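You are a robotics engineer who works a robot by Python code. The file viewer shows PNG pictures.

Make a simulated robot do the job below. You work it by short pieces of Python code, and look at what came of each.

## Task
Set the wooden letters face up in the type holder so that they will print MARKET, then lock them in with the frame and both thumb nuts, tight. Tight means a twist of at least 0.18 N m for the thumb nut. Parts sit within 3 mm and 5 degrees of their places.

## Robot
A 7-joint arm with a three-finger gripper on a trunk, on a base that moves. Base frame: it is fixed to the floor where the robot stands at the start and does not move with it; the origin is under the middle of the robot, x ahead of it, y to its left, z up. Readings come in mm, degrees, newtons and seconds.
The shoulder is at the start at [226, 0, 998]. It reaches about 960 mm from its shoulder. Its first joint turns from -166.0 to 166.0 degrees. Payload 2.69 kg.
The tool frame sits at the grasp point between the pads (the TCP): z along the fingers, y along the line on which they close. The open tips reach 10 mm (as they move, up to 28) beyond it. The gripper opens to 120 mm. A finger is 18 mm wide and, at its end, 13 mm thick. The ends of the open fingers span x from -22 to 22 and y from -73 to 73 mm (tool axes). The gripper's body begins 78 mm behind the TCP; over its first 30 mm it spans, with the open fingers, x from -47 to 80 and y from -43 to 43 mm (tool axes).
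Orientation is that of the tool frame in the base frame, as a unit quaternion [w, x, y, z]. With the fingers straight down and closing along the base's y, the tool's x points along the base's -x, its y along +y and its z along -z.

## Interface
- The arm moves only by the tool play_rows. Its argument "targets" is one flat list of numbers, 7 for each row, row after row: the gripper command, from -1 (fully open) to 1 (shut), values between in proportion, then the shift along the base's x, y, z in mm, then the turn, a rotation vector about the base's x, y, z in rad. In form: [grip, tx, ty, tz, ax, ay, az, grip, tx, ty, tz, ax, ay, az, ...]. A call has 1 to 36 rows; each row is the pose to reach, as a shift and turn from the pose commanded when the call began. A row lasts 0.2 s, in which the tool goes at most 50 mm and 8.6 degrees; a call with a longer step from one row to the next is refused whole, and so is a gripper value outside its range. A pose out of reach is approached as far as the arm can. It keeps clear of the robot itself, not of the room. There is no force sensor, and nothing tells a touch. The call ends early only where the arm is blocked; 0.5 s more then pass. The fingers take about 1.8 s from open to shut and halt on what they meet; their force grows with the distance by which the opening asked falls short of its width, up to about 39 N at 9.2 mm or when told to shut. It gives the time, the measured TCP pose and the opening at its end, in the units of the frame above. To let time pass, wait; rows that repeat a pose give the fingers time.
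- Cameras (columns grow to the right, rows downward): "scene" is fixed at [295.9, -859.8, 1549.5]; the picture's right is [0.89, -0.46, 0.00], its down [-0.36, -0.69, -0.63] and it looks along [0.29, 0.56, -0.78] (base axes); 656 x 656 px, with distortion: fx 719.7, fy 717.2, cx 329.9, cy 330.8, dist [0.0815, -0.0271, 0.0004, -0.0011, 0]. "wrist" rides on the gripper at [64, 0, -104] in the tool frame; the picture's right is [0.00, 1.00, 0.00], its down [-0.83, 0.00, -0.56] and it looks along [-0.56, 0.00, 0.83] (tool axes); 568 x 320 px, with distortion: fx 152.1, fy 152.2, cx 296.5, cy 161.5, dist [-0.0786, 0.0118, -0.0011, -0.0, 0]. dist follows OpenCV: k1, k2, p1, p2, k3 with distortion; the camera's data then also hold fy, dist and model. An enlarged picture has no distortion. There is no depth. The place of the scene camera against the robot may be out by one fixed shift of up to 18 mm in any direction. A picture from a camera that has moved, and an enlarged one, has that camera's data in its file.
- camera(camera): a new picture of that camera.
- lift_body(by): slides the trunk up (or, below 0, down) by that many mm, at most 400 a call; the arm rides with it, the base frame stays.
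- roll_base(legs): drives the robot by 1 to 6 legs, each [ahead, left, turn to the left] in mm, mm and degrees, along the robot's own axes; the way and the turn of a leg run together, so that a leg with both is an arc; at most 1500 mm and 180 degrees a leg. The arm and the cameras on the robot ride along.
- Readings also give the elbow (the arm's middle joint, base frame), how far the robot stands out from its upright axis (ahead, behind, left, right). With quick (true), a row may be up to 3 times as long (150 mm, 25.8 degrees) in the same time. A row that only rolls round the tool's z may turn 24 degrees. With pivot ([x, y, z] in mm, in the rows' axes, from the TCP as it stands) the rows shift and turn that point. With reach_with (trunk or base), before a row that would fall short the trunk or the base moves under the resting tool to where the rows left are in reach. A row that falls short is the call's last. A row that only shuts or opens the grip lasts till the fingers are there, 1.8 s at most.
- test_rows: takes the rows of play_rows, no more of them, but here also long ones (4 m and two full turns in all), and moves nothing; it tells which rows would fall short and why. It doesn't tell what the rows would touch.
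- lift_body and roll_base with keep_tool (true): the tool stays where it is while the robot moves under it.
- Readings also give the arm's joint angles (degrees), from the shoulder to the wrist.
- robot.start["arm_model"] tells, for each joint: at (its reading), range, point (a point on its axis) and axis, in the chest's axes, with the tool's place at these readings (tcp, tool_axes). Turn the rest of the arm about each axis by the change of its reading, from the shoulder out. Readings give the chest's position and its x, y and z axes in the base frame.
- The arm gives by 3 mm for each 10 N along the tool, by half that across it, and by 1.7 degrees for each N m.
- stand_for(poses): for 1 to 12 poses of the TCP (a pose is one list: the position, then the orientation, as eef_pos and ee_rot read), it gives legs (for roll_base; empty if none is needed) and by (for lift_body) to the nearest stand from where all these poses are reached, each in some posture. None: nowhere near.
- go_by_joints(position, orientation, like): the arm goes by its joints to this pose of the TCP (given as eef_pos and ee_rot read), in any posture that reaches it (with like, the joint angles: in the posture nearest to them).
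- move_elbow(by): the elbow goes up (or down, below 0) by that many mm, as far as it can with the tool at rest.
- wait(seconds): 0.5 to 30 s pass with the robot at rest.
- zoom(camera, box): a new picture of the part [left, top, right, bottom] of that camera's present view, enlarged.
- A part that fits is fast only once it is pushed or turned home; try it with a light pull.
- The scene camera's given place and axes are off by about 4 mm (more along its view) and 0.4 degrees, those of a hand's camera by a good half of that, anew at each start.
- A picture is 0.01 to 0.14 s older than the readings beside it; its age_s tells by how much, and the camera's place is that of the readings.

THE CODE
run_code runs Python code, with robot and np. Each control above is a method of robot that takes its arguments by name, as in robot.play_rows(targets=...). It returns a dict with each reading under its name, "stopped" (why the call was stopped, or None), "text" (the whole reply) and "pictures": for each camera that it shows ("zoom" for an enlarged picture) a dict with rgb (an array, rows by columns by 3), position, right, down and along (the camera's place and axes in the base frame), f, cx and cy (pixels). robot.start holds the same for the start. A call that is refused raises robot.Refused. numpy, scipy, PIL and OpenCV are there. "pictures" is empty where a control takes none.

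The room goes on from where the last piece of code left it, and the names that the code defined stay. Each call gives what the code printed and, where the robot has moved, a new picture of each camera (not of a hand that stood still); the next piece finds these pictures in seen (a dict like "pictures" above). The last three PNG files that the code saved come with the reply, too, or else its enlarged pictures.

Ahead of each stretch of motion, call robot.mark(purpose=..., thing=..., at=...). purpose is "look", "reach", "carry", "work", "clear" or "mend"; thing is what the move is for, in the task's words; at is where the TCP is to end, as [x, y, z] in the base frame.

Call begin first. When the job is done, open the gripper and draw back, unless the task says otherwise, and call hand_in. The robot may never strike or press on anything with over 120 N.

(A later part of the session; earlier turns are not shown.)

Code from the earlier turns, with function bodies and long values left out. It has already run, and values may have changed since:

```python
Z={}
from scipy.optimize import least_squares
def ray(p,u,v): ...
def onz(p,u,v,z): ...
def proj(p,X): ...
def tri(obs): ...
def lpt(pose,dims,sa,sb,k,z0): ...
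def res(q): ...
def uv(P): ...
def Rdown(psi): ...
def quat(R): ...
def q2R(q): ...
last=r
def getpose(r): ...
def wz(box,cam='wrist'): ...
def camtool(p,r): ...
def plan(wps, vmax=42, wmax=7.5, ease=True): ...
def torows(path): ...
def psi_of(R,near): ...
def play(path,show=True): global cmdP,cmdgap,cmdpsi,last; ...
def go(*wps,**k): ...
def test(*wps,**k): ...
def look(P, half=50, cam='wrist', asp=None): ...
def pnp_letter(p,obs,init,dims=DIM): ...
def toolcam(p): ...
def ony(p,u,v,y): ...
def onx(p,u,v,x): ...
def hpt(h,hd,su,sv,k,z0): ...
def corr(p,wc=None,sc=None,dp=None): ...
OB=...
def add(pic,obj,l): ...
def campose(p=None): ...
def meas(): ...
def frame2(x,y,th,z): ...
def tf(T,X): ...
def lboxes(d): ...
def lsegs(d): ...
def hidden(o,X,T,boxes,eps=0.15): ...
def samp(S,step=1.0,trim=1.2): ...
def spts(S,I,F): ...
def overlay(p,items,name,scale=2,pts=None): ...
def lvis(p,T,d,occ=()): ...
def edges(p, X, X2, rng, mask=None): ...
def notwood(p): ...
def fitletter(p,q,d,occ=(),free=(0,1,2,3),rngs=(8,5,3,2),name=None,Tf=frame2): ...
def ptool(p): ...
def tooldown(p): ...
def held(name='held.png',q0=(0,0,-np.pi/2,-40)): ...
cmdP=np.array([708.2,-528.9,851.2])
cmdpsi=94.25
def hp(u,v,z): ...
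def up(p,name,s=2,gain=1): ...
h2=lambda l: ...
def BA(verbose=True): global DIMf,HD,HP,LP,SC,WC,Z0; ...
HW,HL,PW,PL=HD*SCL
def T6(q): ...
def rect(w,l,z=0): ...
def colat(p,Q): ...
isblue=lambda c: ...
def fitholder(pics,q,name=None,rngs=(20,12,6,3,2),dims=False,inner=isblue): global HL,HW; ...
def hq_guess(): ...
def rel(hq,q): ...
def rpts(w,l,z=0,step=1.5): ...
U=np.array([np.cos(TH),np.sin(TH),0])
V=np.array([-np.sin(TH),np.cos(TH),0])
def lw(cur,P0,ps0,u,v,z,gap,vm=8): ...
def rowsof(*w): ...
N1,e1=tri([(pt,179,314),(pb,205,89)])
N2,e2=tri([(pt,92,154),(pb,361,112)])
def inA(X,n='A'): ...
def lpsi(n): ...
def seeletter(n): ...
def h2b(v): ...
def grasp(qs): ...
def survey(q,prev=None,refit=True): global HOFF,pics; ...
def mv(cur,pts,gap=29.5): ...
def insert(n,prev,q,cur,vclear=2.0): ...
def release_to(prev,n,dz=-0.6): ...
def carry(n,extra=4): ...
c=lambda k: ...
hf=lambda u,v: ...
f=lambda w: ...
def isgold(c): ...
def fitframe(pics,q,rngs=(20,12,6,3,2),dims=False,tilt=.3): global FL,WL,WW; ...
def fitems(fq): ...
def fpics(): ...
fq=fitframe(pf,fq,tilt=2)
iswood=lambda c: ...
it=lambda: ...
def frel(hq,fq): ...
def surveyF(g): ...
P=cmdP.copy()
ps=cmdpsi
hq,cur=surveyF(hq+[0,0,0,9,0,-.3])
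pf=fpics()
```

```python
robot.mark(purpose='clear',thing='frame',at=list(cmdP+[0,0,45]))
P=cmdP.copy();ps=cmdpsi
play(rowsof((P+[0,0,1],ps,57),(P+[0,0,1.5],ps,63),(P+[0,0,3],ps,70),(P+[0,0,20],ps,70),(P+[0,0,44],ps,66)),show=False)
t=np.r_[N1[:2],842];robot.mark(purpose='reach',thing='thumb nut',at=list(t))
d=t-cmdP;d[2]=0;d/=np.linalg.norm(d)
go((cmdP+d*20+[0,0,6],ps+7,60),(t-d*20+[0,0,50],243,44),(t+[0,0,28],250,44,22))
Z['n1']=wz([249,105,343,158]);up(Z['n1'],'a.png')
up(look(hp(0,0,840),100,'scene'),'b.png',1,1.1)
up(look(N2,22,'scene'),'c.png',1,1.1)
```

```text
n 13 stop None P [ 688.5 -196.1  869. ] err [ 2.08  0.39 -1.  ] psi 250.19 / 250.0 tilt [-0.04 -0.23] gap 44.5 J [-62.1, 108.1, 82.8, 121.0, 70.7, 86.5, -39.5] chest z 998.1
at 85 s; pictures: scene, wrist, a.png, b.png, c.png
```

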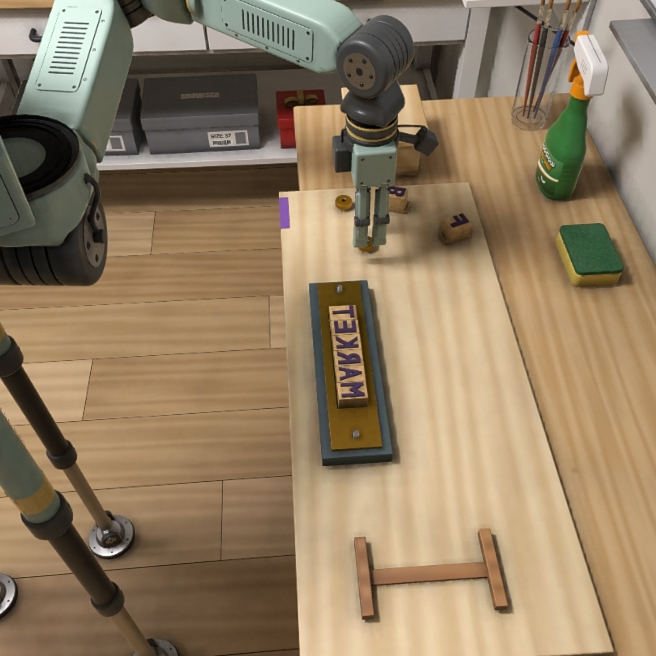

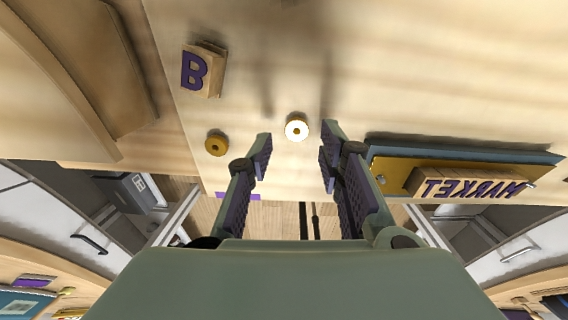

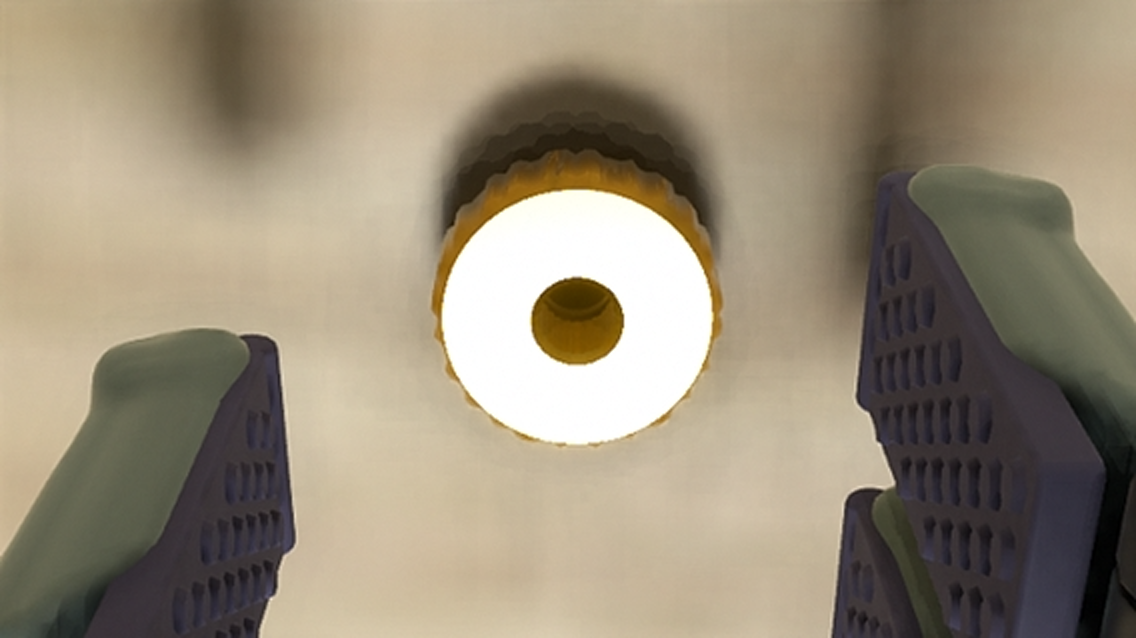

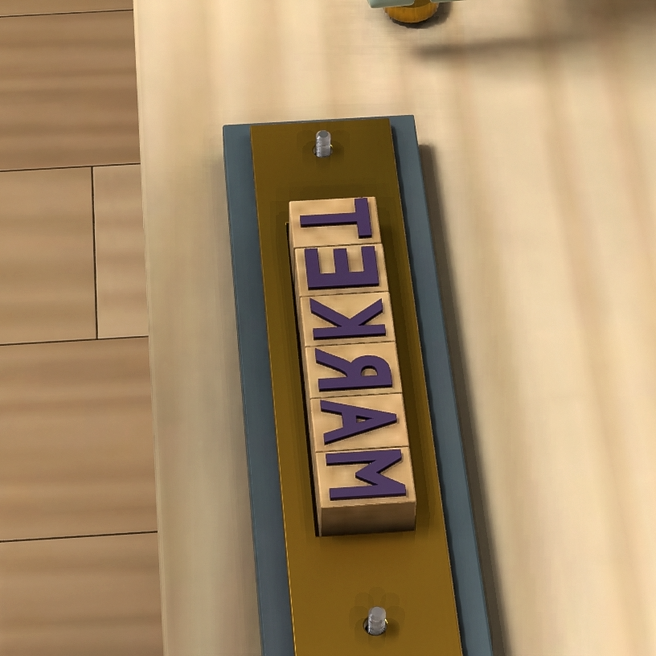

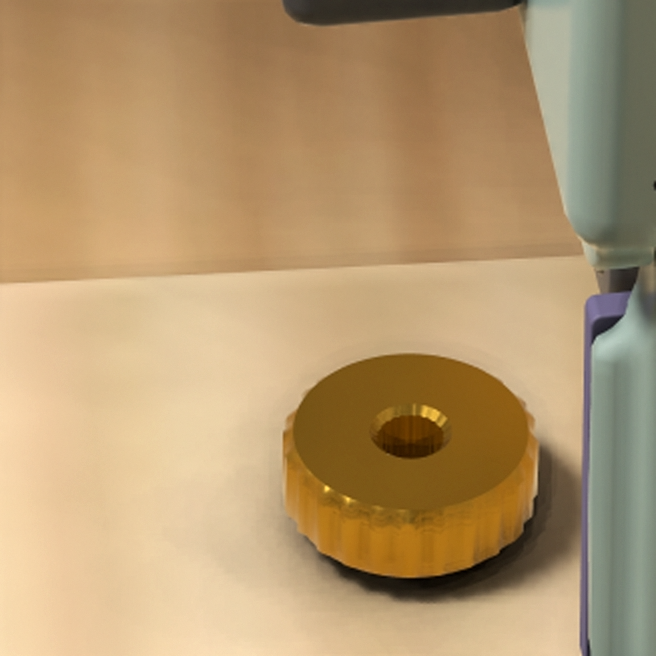

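```python
ps_=corr(look(N2,22,'scene'))
print('top dia',np.linalg.norm(onz(ps_,293,434,825)-onz(ps_,530,428,825)),'outer',np.linalg.norm(onz(ps_,283,462,821)-onz(ps_,539,455,821)),'hole',np.linalg.norm(onz(ps_,370,432,825)-onz(ps_,452,430,825)))
def circ(c,r,n=90):
    th=np.linspace(0,2*np.pi,n,endpoint=False);return np.array(c)+np.c_[r*np.cos(th),r*np.sin(th),0*th]
def fitcirc(p,c,radii,free=(0,1,2),rngs=(8,5,3,2),name=None,sel=None):
    c=np.array(c,float);free=list(free);th=np.linspace(0,2*np.pi,90,endpoint=False)
    L=np.concatenate([np.c_[r*np.cos(th),r*np.sin(th),0*th] for r in radii]);L2=np.concatenate([np.c_[r*np.cos(th+.01),r*np.sin(th+.01),0*th] for r in radii])
    for rng in rngs:
        e,n,ok=edges(p,c+L,c+L2,rng,notwood(p))
        if sel is not None:ok&=sel(L)
        def f(w):cc=c.copy();cc[free]=w;return ((proj(p,cc+L[ok])-e[ok])*n[ok]).sum(1)
        s=least_squares(f,c[free],loss='cauchy',f_scale=max(.7,rng/4));c[free]=s.x
    if name:overlay(p,[(c+L,(255,0,0))],name)
    return c,(int(ok.sum()),round(float(np.median(np.abs(s.fun))),2))
t=tooldown(Z['n1'])
for z in(-45,-46,-47,-48):print(z,onz(t,*hf(577,320),z),np.linalg.norm(onz(t,*hf(441,318),z)-onz(t,*hf(713,318),z)),np.linalg.norm(onz(t,*hf(531,321),z)-onz(t,*hf(624,321),z)))
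```

```text
top dia 24.089664258074706 outer 26.104936914468407 hole 8.334296794273314
-45 [ -2.26   0.69 -45.  ] 23.879354779481258 8.172643067992912
-46 [ -1.85   0.69 -46.  ] 24.039589804196776 8.22748306162273
-47 [ -1.44   0.69 -47.  ] 24.1998248289123 8.282323055252549
-48 [ -1.03   0.69 -48.  ] 24.360059853627813 8.33716304888237
at 85 s; pictures: 313_zoom.png
```

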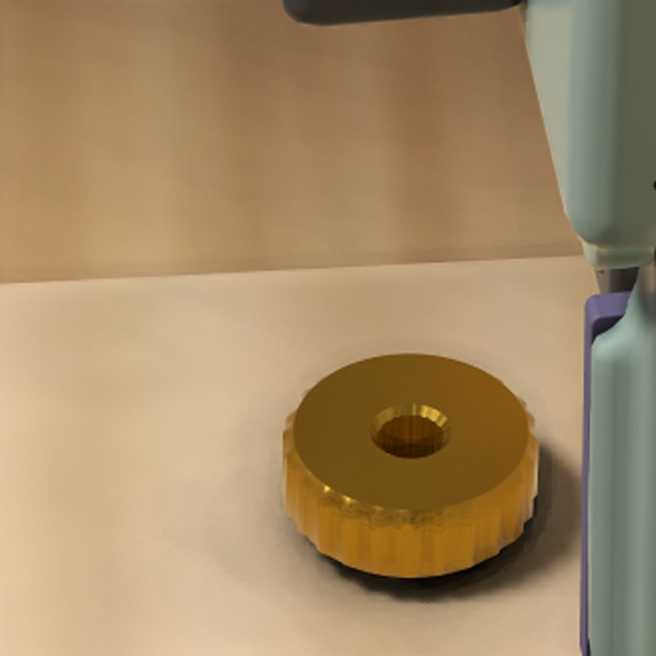

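```python
d=h2b([-1.85-0.3,0.69,-46+17.9]);P=cmdP.copy();ps=cmdpsi
play(rowsof((P+d*[1,1,.45],ps,40),(P+d*[1,1,.85],ps,36),(P+d,ps,34),(P+d,ps,20)))
def heldnut(c0=(0.3,0,-17.8),name='a.png',free=(0,1,2)):
    p=tooldown(wz([249,120,343,173]));c,e=fitcirc(p,c0,[12.05,4.13],name=name,rngs=(12,8,5,3,2),free=free);print('nut top in hand',c,e);return c
cn=heldnut()
up(look(N1,22,'scene'),'c.png',1,1.1)
```

```text
n 4 stop None P [ 689.3 -197.9  842.1] err [ 1.09 -0.02  0.2 ] psi 250.08 / 250.0 tilt [-0.04 -0.23] gap 24.8 J [-61.2, 106.5, 86.3, 121.8, 73.9, 84.3, -40.3] chest z 998.1
nut top in hand [  1.18   0.32 -19.03] (180, 0.27)
at 87 s; pictures: scene, wrist, a.png, c.png
```

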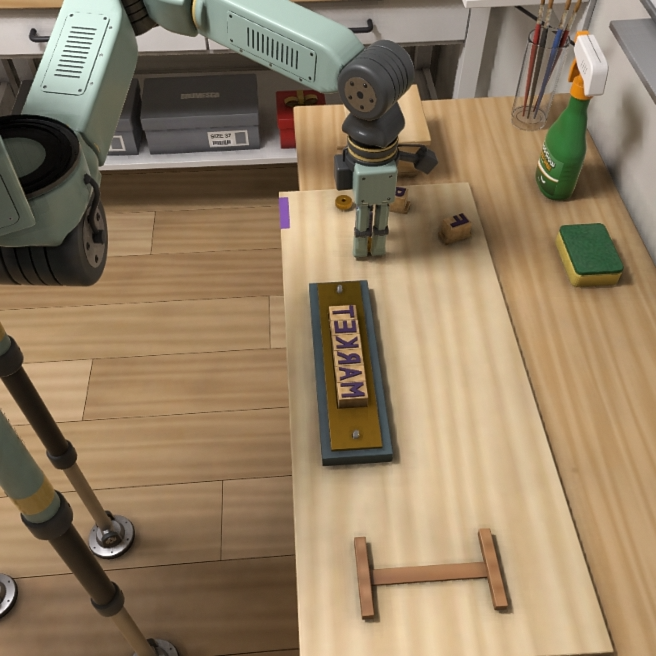

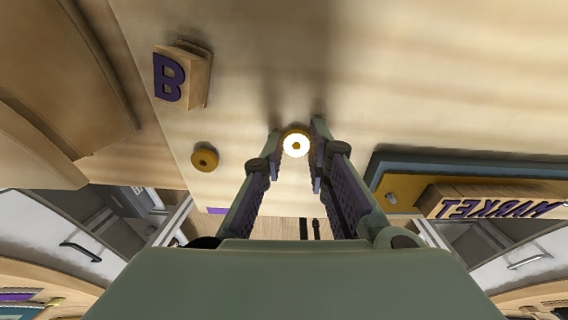

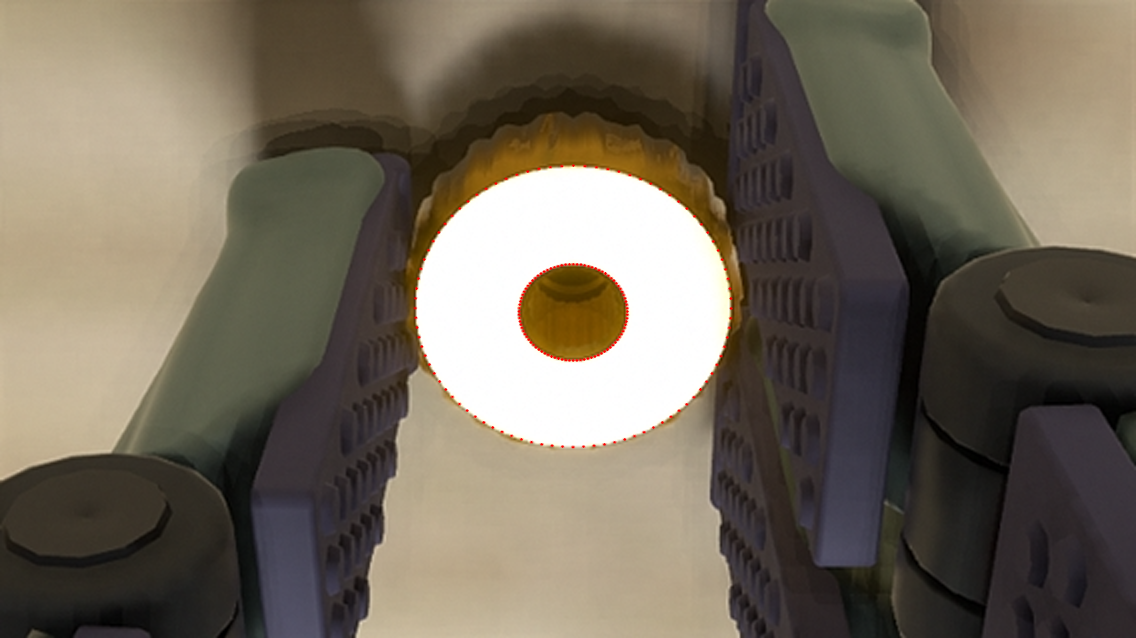

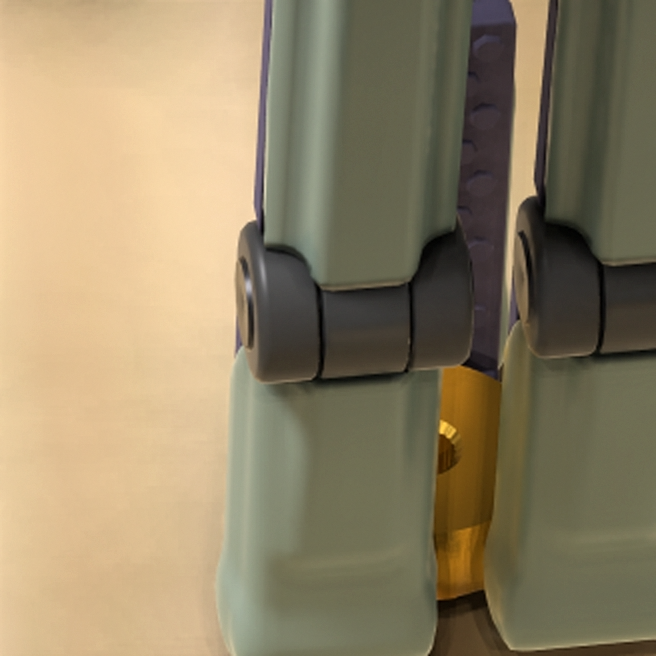

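```python
hq0=np.array([58.38,-1.17,np.radians(-90.55),-52.94,.21,.34])
hq0=fitholder([tooldown(Z[k]) for k in('pM_n','pM_f','pM_e')],hq0,rngs=(5,3,2))
def inH(p,u,v,hq,z):
    o,d=ray(p,u,v);Ti=np.linalg.inv(T6(hq));o=tf(Ti,o);d=Ti[:3,:3]@d;return o+d*(z-o[2])/d[2]
for z in(15,16,17):print(z,inH(tooldown(Z['pM_n']),*hf(573,330),hq0,z),inH(tooldown(Z['pM_f']),*hf(551,530),hq0,z))
t=hp(0,112.8,884);robot.mark(purpose='carry',thing='thumb nut',at=list(hp(0,112.8,873)))
P=cmdP.copy();d=t-P;d[2]=0;d/=np.linalg.norm(d)
go((P+[0,0,25],256,20,25),(np.r_[(P+d*25)[:2],892],275,20),(np.r_[(t-d*10)[:2],894],337,20),(t,345,20,10))
print(last['text'])
up(wz([196,40,396,152]),'a.png');up(look(hp(0,112.8,845),25,'scene'),'c.png',1,1.2)
```

```text
holder fit [ 58.38  -1.17  -1.58 -52.94   0.21   0.34] [array([ 0, 39, 50, 40]), array([46, 63,  0, 70]), array([ 0, 18,  0, 28])] 0.2 270.6401187925374
15 [  -0.15 -112.34   15.  ] [ -0.13 114.01  15.  ]
16 [  -0.15 -112.42   16.  ] [ -0.13 112.33  16.  ]
17 [  -0.15 -112.49   17.  ] [ -0.13 110.66  17.  ]
n 14 stop None P [ 603.7 -272.6  884.3] err [ 0.28 -0.14  0.3 ] psi 345.21 / 345.0 tilt [ 0.07 -0.09] gap 24.8 J [-57.0, 112.2, 76.8, 133.2, 65.0, 84.0, -152.5] chest z 998.7
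t: 90.2
eef_pos: [603.7, -272.6, 884.3]
ee_rot: [0.001, 0.792, 0.61, 0.0]
finger_gap: 24.8
joint angles: [-57.0, 112.2, 76.8, 133.2, 65.0, 84.0, -152.5]
elbow: [494.0, 74.2, 1141.6]
joints allow a turn about the tool's z of: [330.0, -20.0]
trunk travel left (down, up): [-575.0, 38.0]
robot x, y, heading: [56.3, -188.4, -0.1]
stands out: [591.0, 306.0, 328.0, 306.0]
chest position: [183.6, -187.4, 998.7]
chest axes: [[1.0, 0.0032, 0.0], [-0.0032, 1.0, -0.0001], [0.0, 0.0001, 1.0]]
at 90 s; pictures: scene, wrist, a.png, c.png
```

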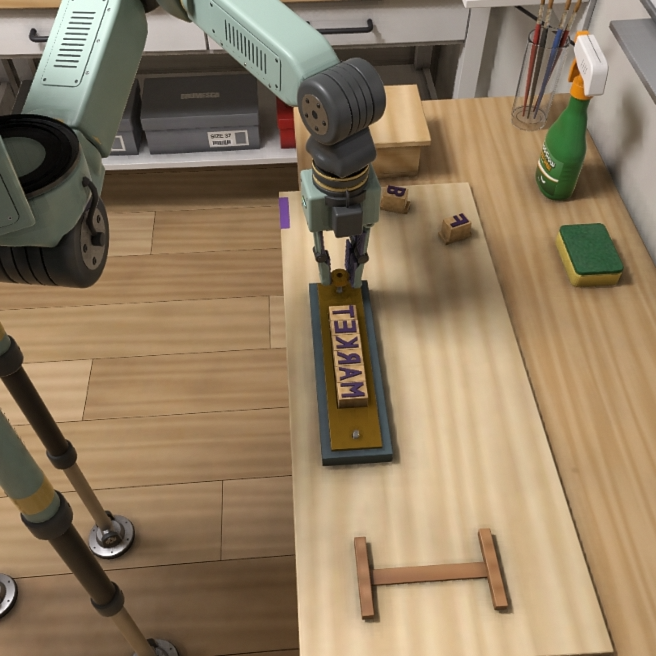

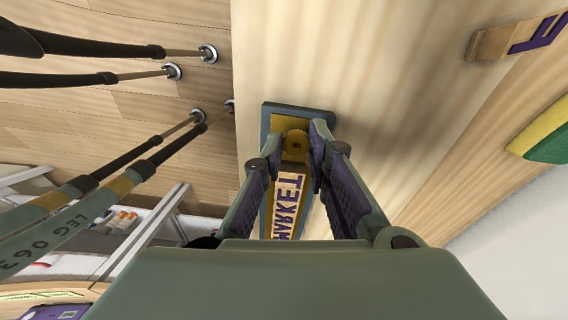

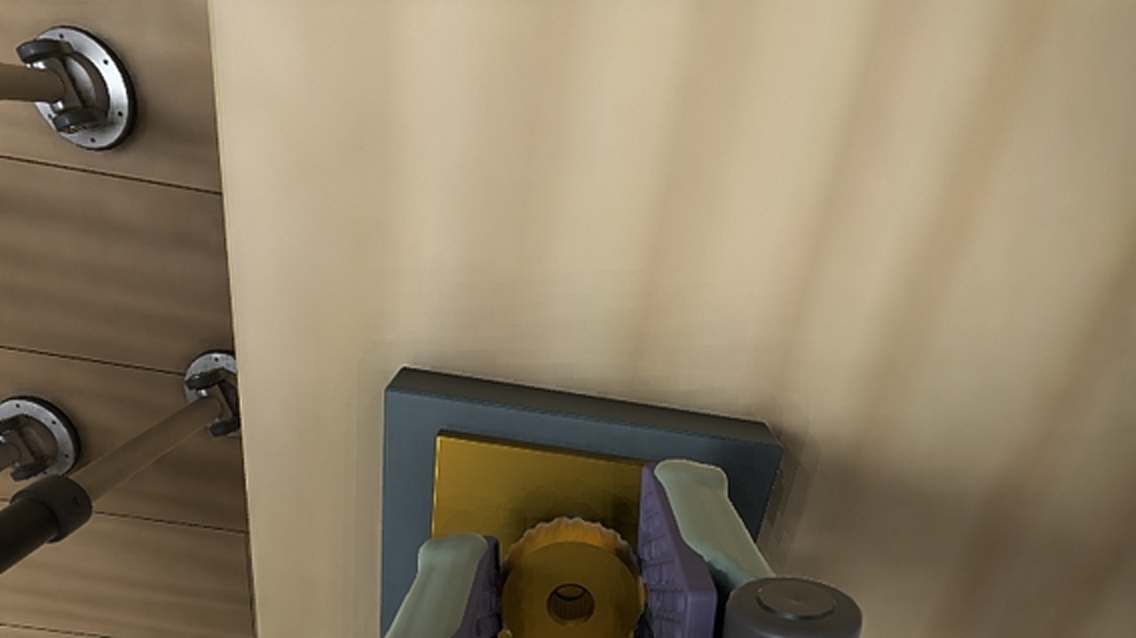

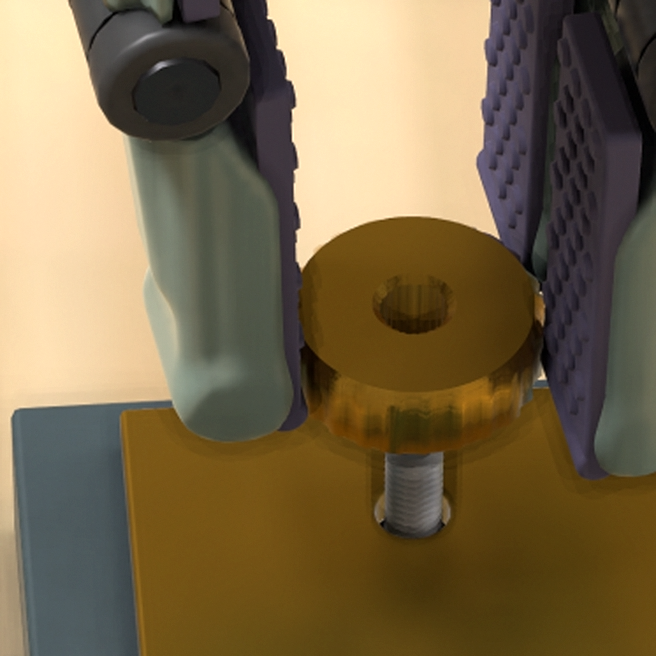

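```python
Z['s1a']=wz([249,92,343,145]);Z['s1b']=wz([240,170,352,233]);Z['s1s']=look(hp(0,112.8,845),25,'scene')
up(Z['s1a'],'a.png',gain=1.5);up(Z['s1b'],'b.png')
cn=heldnut(cn,'c.png')
```

```text
nut top in hand [  1.51   0.32 -19.61] (180, 0.25)
at 90 s; pictures: a.png, b.png, c.png
```

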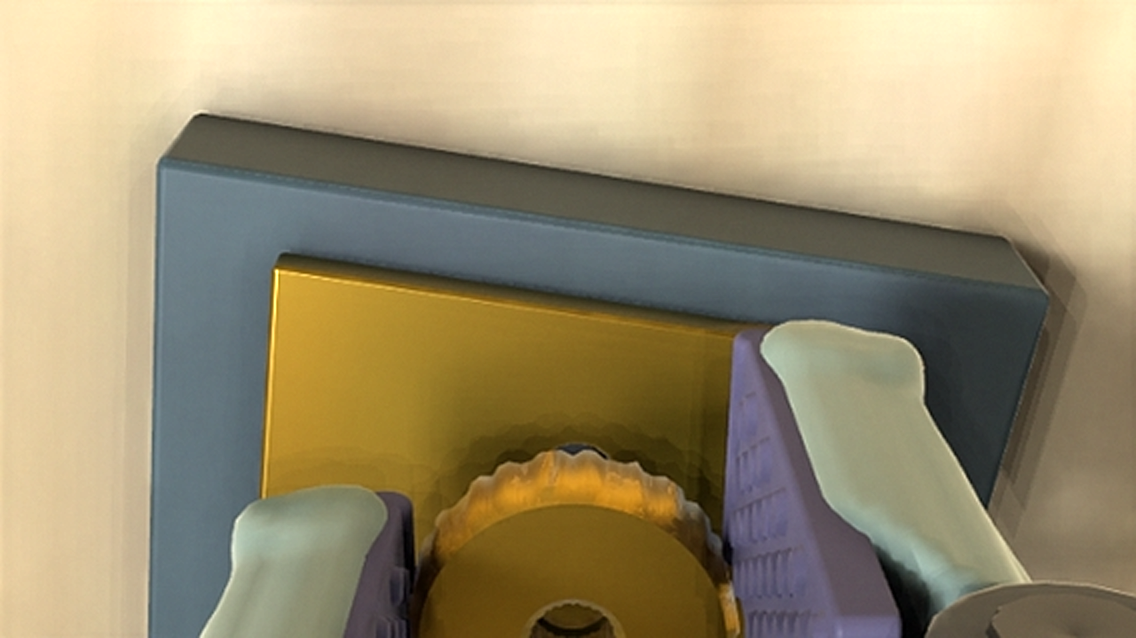

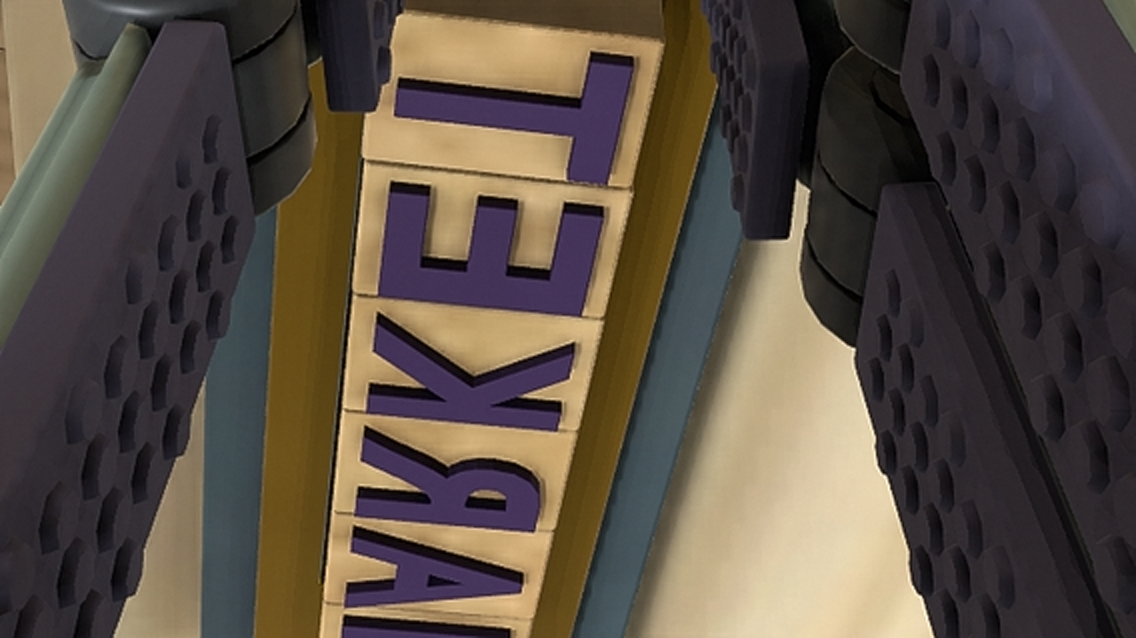

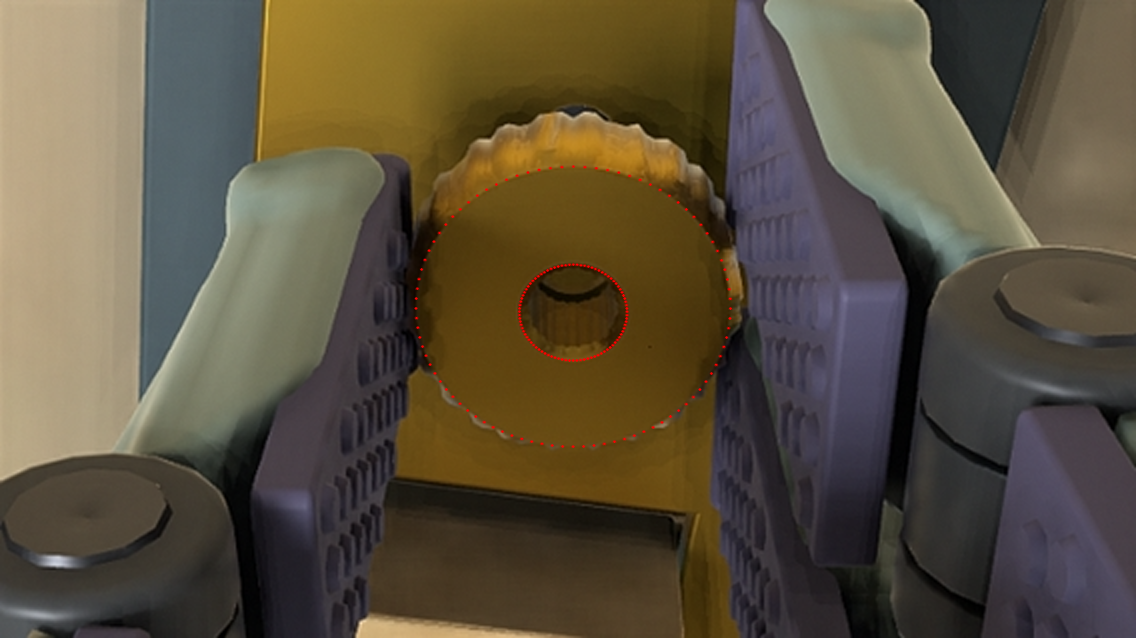

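```python
def fitholder2(pics,q,man=(),segs=(1,3),rngs=(20,12,6,3,2),tilt=.25,t0=(0,.2),quiet=False):
    q=np.array(q,float);S=rect(HW,HL);I,F=samp(S,1.5,2);Xl=spts(S,I,F);Xl2=spts(S,I,F+.001)
    fm=lambda w:[3*(proj(p,tf(T6(w),X))[0]-uv_) for p,X,uv_ in man]
    if man:q=least_squares(lambda w:np.concatenate(fm(w)+[(w[4:]-t0)/.02]),q).x
    for rng in rngs:
        E=[];T=T6(q)
        for p in pics:
            X=tf(T,Xl);e,n,ok=edges(p,X,tf(T,Xl2),rng);ok&=((X-p['position'])@p['along']>20)&np.isin(I,segs)
            c1,c2=colat(p,e+4*n),colat(p,e-4*n);ok&=(isblue(c1)&iswood(c2))|(isblue(c2)&iswood(c1));E.append((e,n,ok))
        def f(w):
            X=tf(T6(w),Xl)
            return np.concatenate([((proj(p,X[ok])-e[ok])*n[ok]).sum(1) for p,(e,n,ok) in zip(pics,E)]+fm(w)+[(w[4:6]-t0)/tilt*3])
        s=least_squares(f,q,loss='soft_l1',f_scale=max(1,rng/3),x_scale='jac');q=s.x
    if not quiet:print('holder fit',q,[np.bincount(I[ok],minlength=4) for e,n,ok in E],[m/3 for m in fm(q)])
    return q
pa,pb=tooldown(Z['s1a']),tooldown(Z['s1b'])
man=[(pa,np.array([-HW/2,HL/2,0]),hf(158,158)),(pa,np.array([HW/2,HL/2,0]),hf(1051,293)),(pa,np.array([-HW/2,HL/2,-18]),hf(201,112)),(pa,np.array([HW/2,HL/2,-18]),hf(1006,237))]
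hq=fitholder2([pa,pb],hq_guess(),man,rngs=(6,3,2))
print('nut top in holder (wrist only)',tf(np.linalg.inv(T6(hq)),cn))
# scene camera in the holder's frame
ph=corr(Z['holder']);
man=[(ph,np.array([su*(HW if k=='o' else PW)/2,sv*(HL if k=='o' else PL)/2,0]),(u,v)) for pic,obj,su,sv,k,u,v in OB if pic=='holder' and k!='b']
hs=fitholder2([ph],[*HP[:3],HP[3]-5,0,0],man,segs=(0,1),rngs=(3,2),t0=(0,0))
def toH(p,hq):
    Ti=np.linalg.inv(T6(hq));d=dict(p);d['position']=tf(Ti,p['position'])
    for k in('right','down','along'):d[k]=Ti[:3,:3]@p[k]
    return d
sH=lambda p:toH(corr(p),hs)
s1=sH(Z['s1s'])
th=circ([0,0,0],1,30)
it=[(rpts(HW,HL),(255,0,0))]+[(circ([0,112.4,z],3,30),(0,255,0)) for z in(5.5,16)]
nw=tf(np.linalg.inv(T6(hq)),cn)
c2,e=fitcirc(s1,nw,[12.05,4.13],free=(0,1),rngs=(14,10,6,3,2));print('scene',c2,e)
uvs=proj(s1,c2)[0];pw=toH(tooldown(wz([249,120,343,173])),hq);uvw=proj(pw,nw)[0]
print('tri',tri([(s1,*uvs),(pw,*uvw)]))
overlay(s1,it+[(circ(c2,12.05),(0,255,255))],'a.png',scale=1)
overlay(pa,[(tf(T6(hq),rpts(HW,HL)),(255,0,0)),(tf(T6(hq),rpts(HW,HL,-18)),(255,255,0)),(tf(T6(hq),circ([0,112.4,5.5],4.4)),(0,255,0))],'b.png')
```

```text
holder fit [113.11 -16.15   1.42 -57.55  -0.06   0.32] [array([ 0, 30,  0,  7]), array([ 0, 48,  0, 72])] [array([-0.43, -0.33]), array([-1.05,  0.51]), array([-3.69, -0.55]), array([1.17, 0.39])]
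nut top in holder (wrist only) [ -0.25 113.01  37.33]
holder fit [ 559.97 -374.64   -0.4   827.68   -0.12    0.18] [array([ 50, 177,   0,   0])] [array([-2.41,  0.06]), array([-2.26, -0.64]), array([0.11, 0.69]), array([-1.93,  0.17]), array([-0.85, -0.41]), array([-1.62, -1.  ]), array([-1.24, -0.69]), array([-0.72,  0.35])]
scene [  0.4  111.64  37.33] (166, 0.27)
tri (array([  0.14, 112.52,  36.44]), [0.32, 0.32])
at 90 s; pictures: a.png, b.png
```

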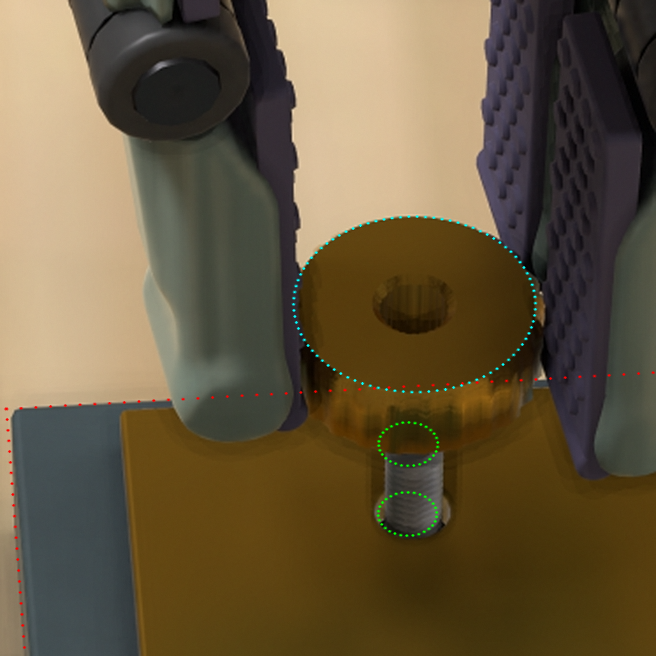

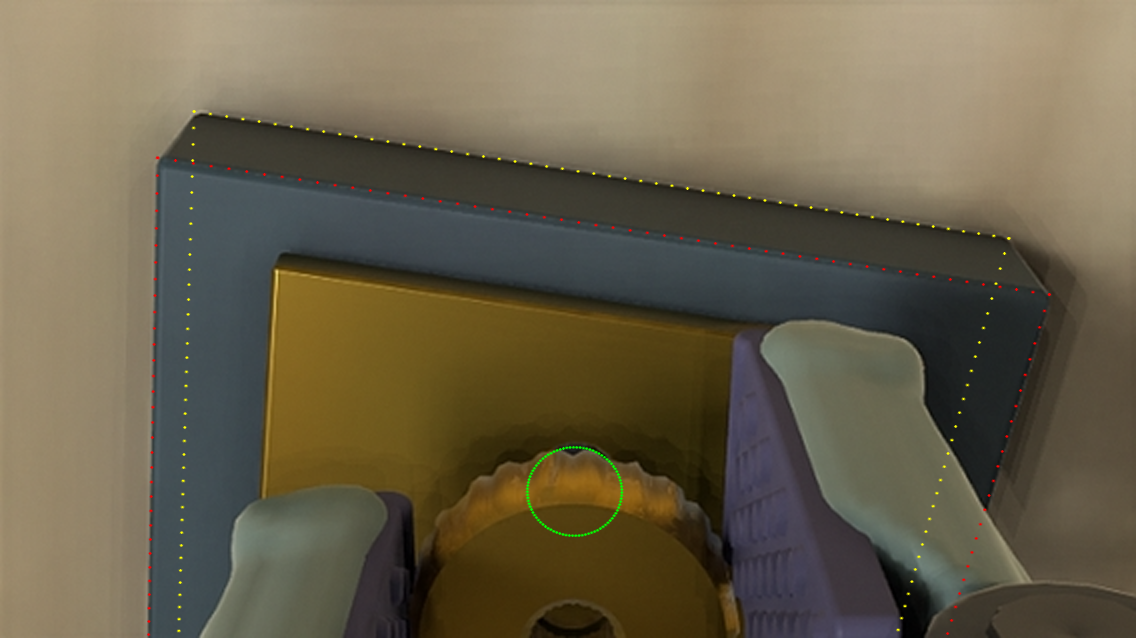

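```python
def sH(p):
    d=toH(corr(p),hs);d['position']=d['position']+[-0.55,0,0];return d
def nutscene(sv,z0,name='a.png',free=(0,2),rngs=(14,10,6,3,2)):
    p=sH(look(hp(0,sv,843),25,'scene'))
    c,e=fitcirc(p,[0,sv,z0],[12.05,4.13],free=free,rngs=rngs);print('nut top (scene)',c,e)
    overlay(p,[(circ(c,12.05),(0,255,255)),(circ(c,4.13,30),(0,255,255))],name,scale=1);return c
P=cmdP+U*.15-V*.2;ps=cmdpsi
play(rowsof(*[(P+[0,0,-z],ps,20) for z in(4,7,9,11.5)]))
c=nutscene(112.4,27.5)
cn=heldnut(cn,'c.png')
```

```text
n 4 stop None P [ 603.8 -273.5  872.7] err [ 0.32 -0.79  0.2 ] psi 345.14 / 345.0 tilt [ 0.07 -0.09] gap 24.8 J [-56.6, 111.8, 78.6, 133.8, 66.6, 82.8, -152.9] chest z 998.7
nut top (scene) [  0.22 112.4   25.  ] (159, 0.26)
nut top in hand [  1.43   0.31 -19.43] (180, 0.27)
at 91 s; pictures: scene, wrist, a.png, c.png
```

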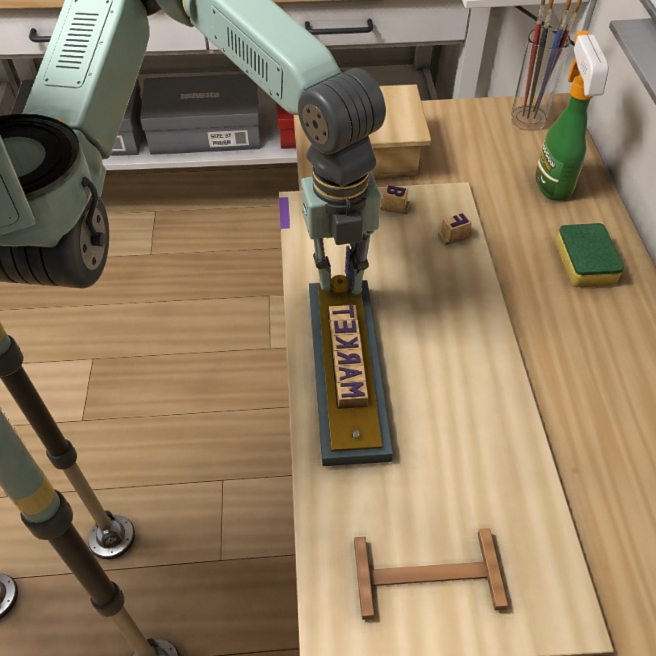

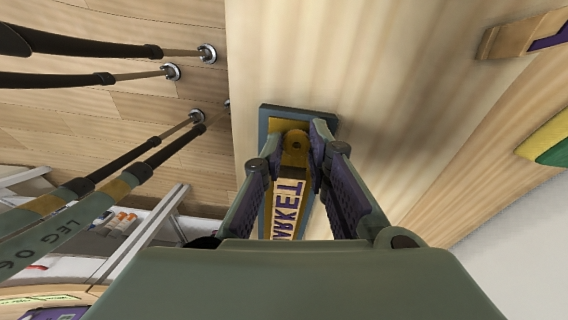

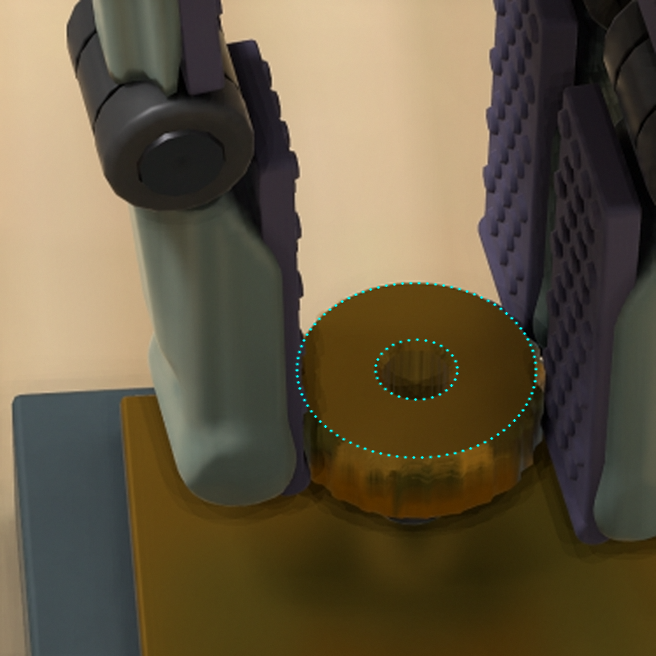

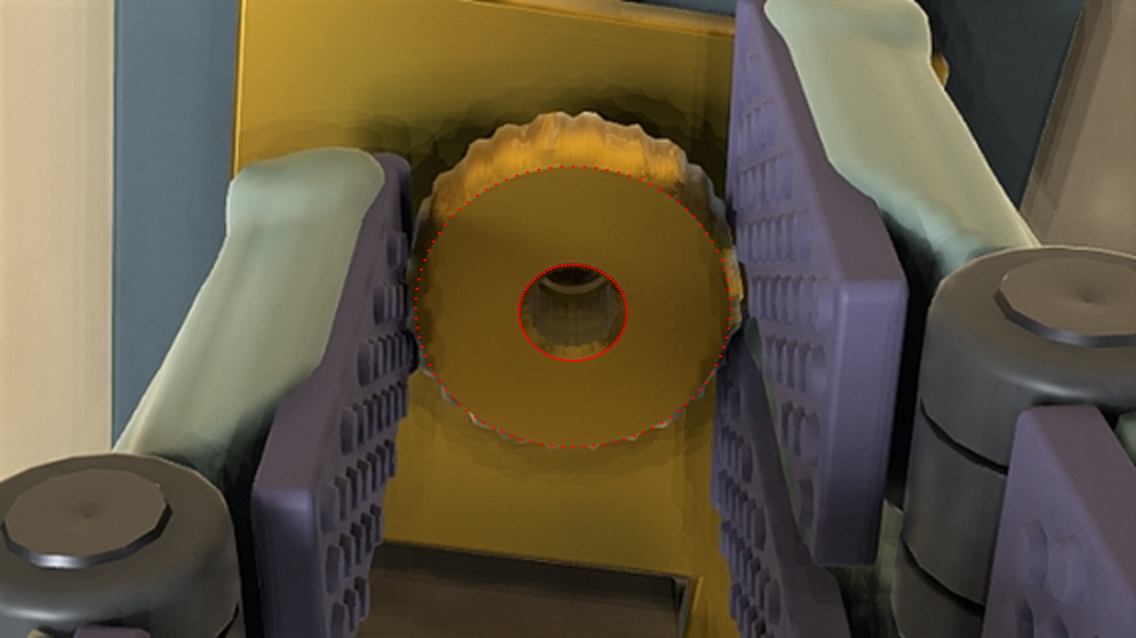

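```python
P=cmdP.copy()
play(rowsof(*[(P+[0,0,-z],ps,20) for z in(1.5,3)]))
c=nutscene(112.4,23.5)
cn=heldnut(cn,'c.png')
```

```text
n 2 stop None P [ 605.3 -273.2  871.2] err [ 1.82 -0.49  1.7 ] psi 345.14 / 345.0 tilt [0.09 0.07] gap 24.8 J [-56.5, 111.7, 79.0, 133.9, 67.0, 82.6, -153.0] chest z 998.7
nut top (scene) [  0.32 112.4   22.23] (157, 0.26)
nut top in hand [  1.36   0.31 -19.3 ] (180, 0.25)
at 92 s; pictures: scene, wrist, a.png, c.png
```

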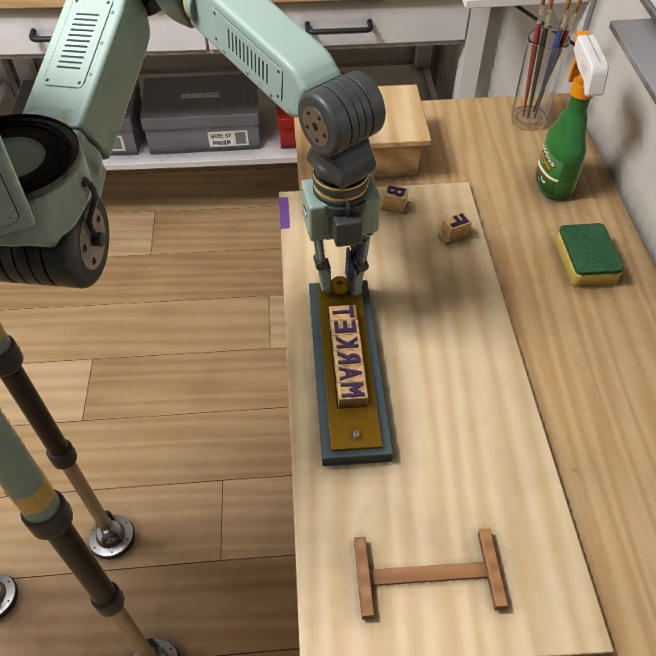

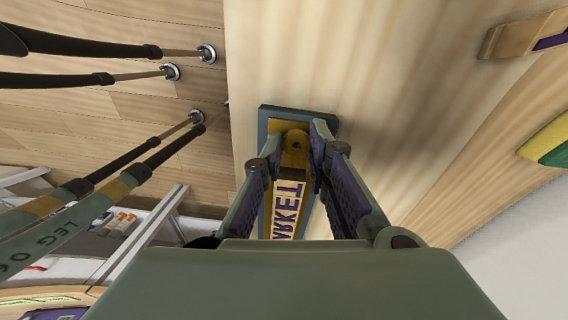

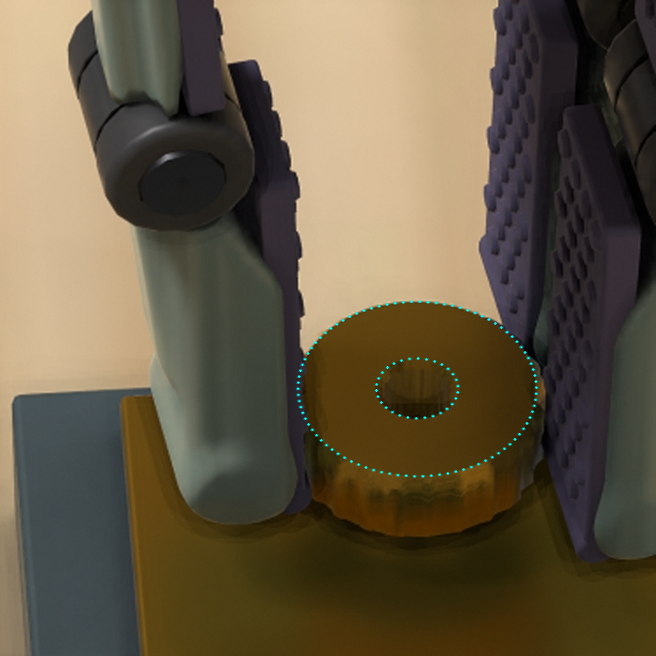

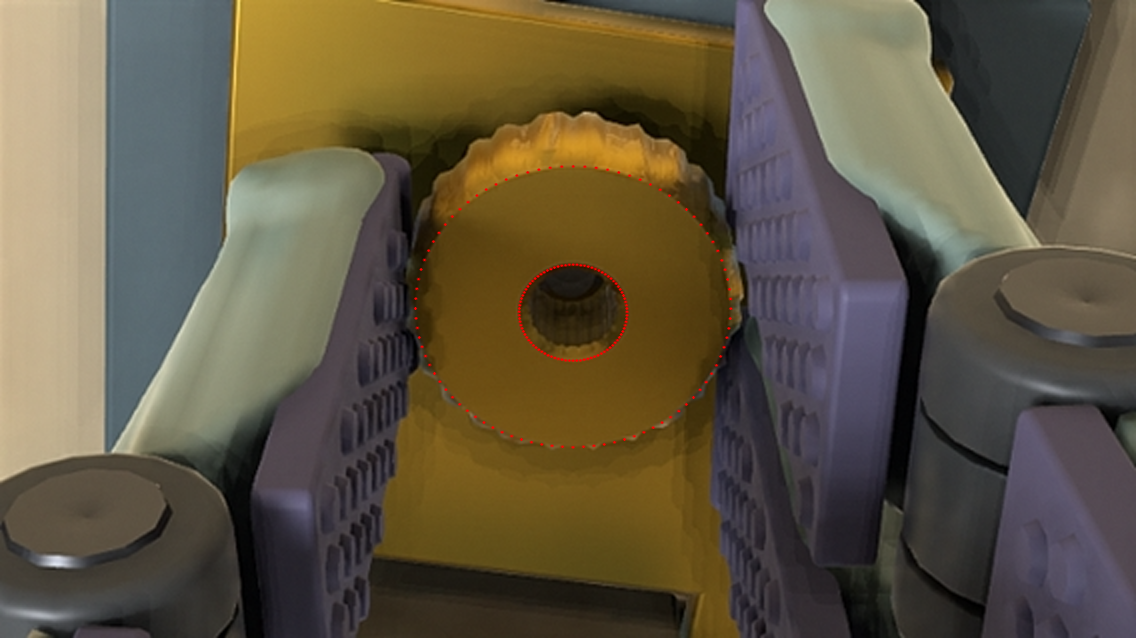

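```python
P=cmdP.copy()
play(rowsof((P+[0,0,-2],ps,20)))
c=nutscene(112.4,22)
cn=heldnut(cn,'c.png')
```

```text
n 1 stop None P [ 605.1 -273.3  870.7] err [ 1.62 -0.59  3.2 ] psi 345.21 / 345.0 tilt [ 0.07 -0.09] gap 24.8 J [-56.5, 111.6, 79.1, 134.0, 67.1, 82.5, -153.0] chest z 998.9
nut top (scene) [  0.17 112.4   21.34] (154, 0.25)
nut top in hand [  1.23   0.31 -19.84] (180, 0.25)
at 93 s; pictures: scene, wrist, a.png, c.png
```

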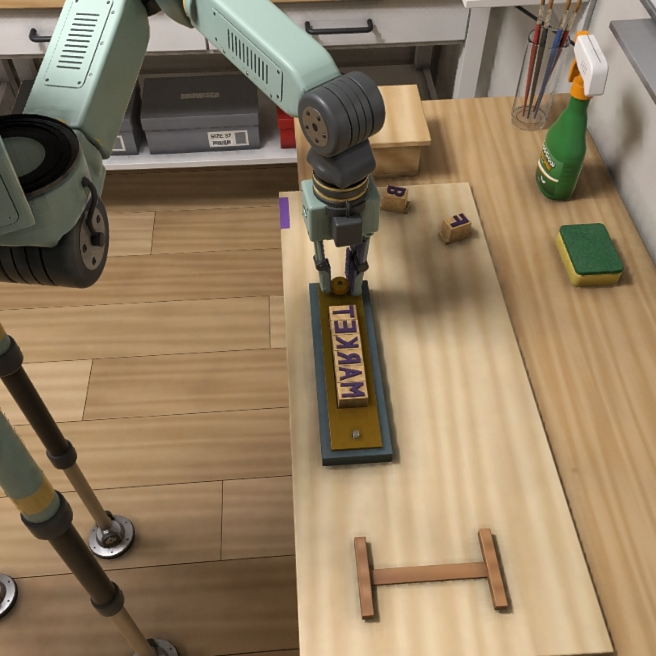

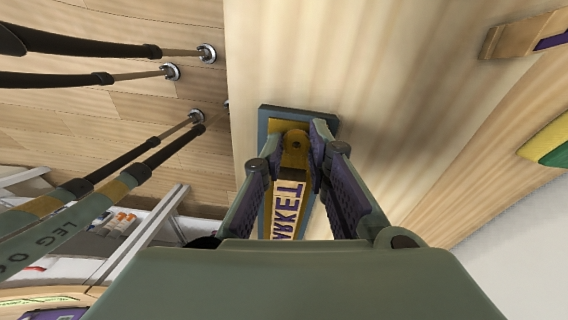

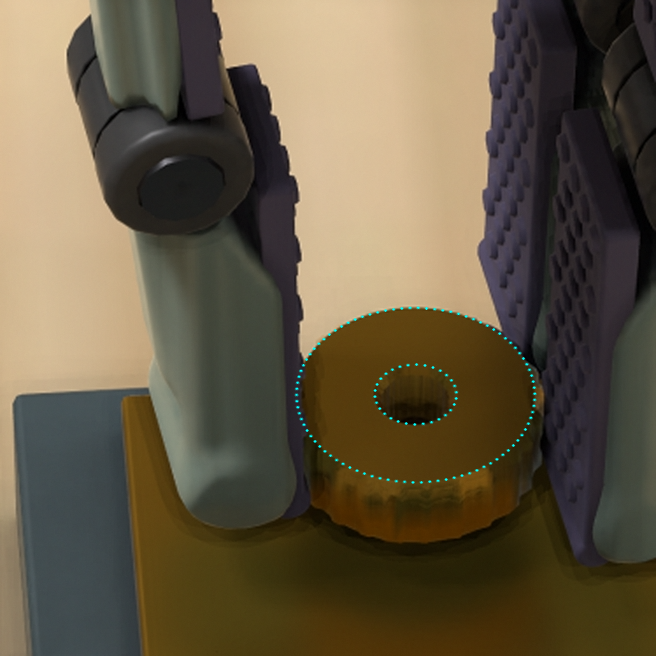

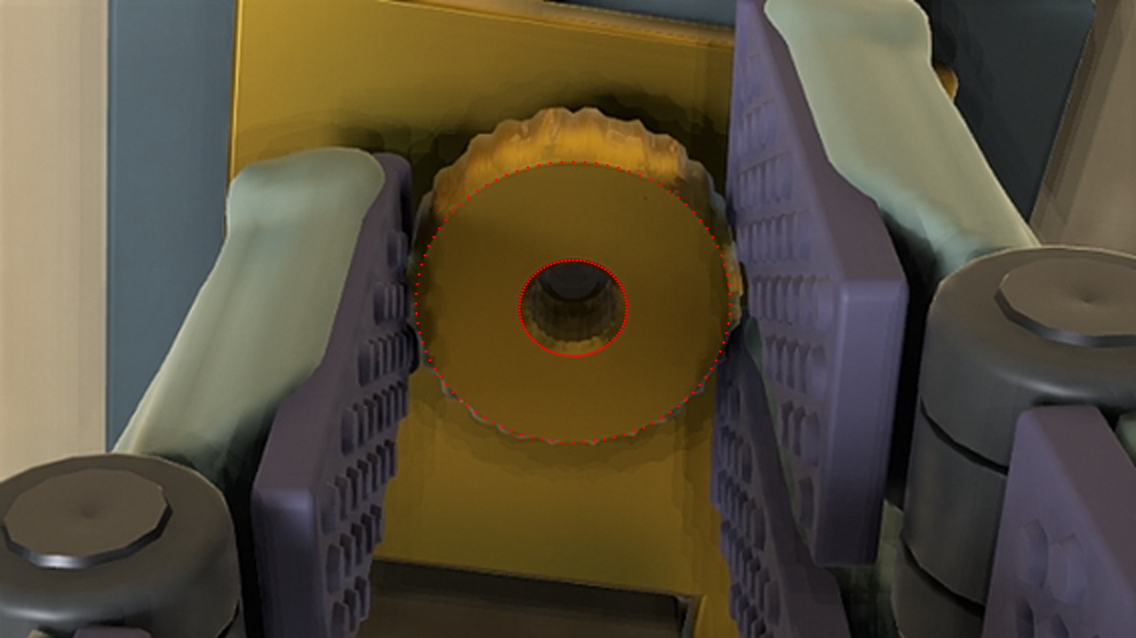

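```python
robot.mark(purpose='work',thing='thumb nut',at=list(cmdP+[0,0,-1]))
def roll(dpsi,gap,dz=0,step=22.5):
    n=int(np.ceil(abs(dpsi)/step));P=cmdP.copy();ps=cmdpsi
    return [np.r_[P+[0,0,dz*(i+1)/n],ps+dpsi*(i+1)/n,gap] for i in range(n)]
try:
    play(roll(-315,20,-0.9))
except robot.Refused as e:
    print('refused',e)
c=nutscene(112.4,20.5)
cn=heldnut(cn,'c.png')
print(last['text'])
```

```text
n 14 stop None P [ 602.6 -273.3  868.6] err [-0.88 -0.59  2.  ] psi 30.25 / 30.0 tilt [-0.31 -0.08] gap 24.8 J [-51.7, 93.8, 72.2, 133.7, 74.5, 99.9, 155.8] chest z 997.2
nut top (scene) [  0.15 112.4   20.61] (95, 0.43)
nut top in hand [  0.29   0.31 -18.64] (179, 0.25)
t: 95.7
eef_pos: [602.6, -273.3, 868.6]
ee_rot: [-0.002, 0.498, 0.867, -0.002]
finger_gap: 24.8
joint angles: [-51.7, 93.8, 72.2, 133.7, 74.5, 99.9, 155.8]
elbow: [531.4, 76.1, 1032.1]
joints allow a turn about the tool's z of: [20.0, -340.0]
trunk travel left (down, up): [-575.0, 38.0]
robot x, y, heading: [56.3, -188.4, -0.1]
stands out: [594.0, 306.0, 328.0, 306.0]
chest position: [184.2, -188.2, 997.2]
chest axes: [[1.0, 0.0031, 0.0003], [-0.0031, 1.0, 0.0002], [-0.0003, -0.0002, 1.0]]
at 96 s; pictures: scene, wrist, a.png, c.png
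```

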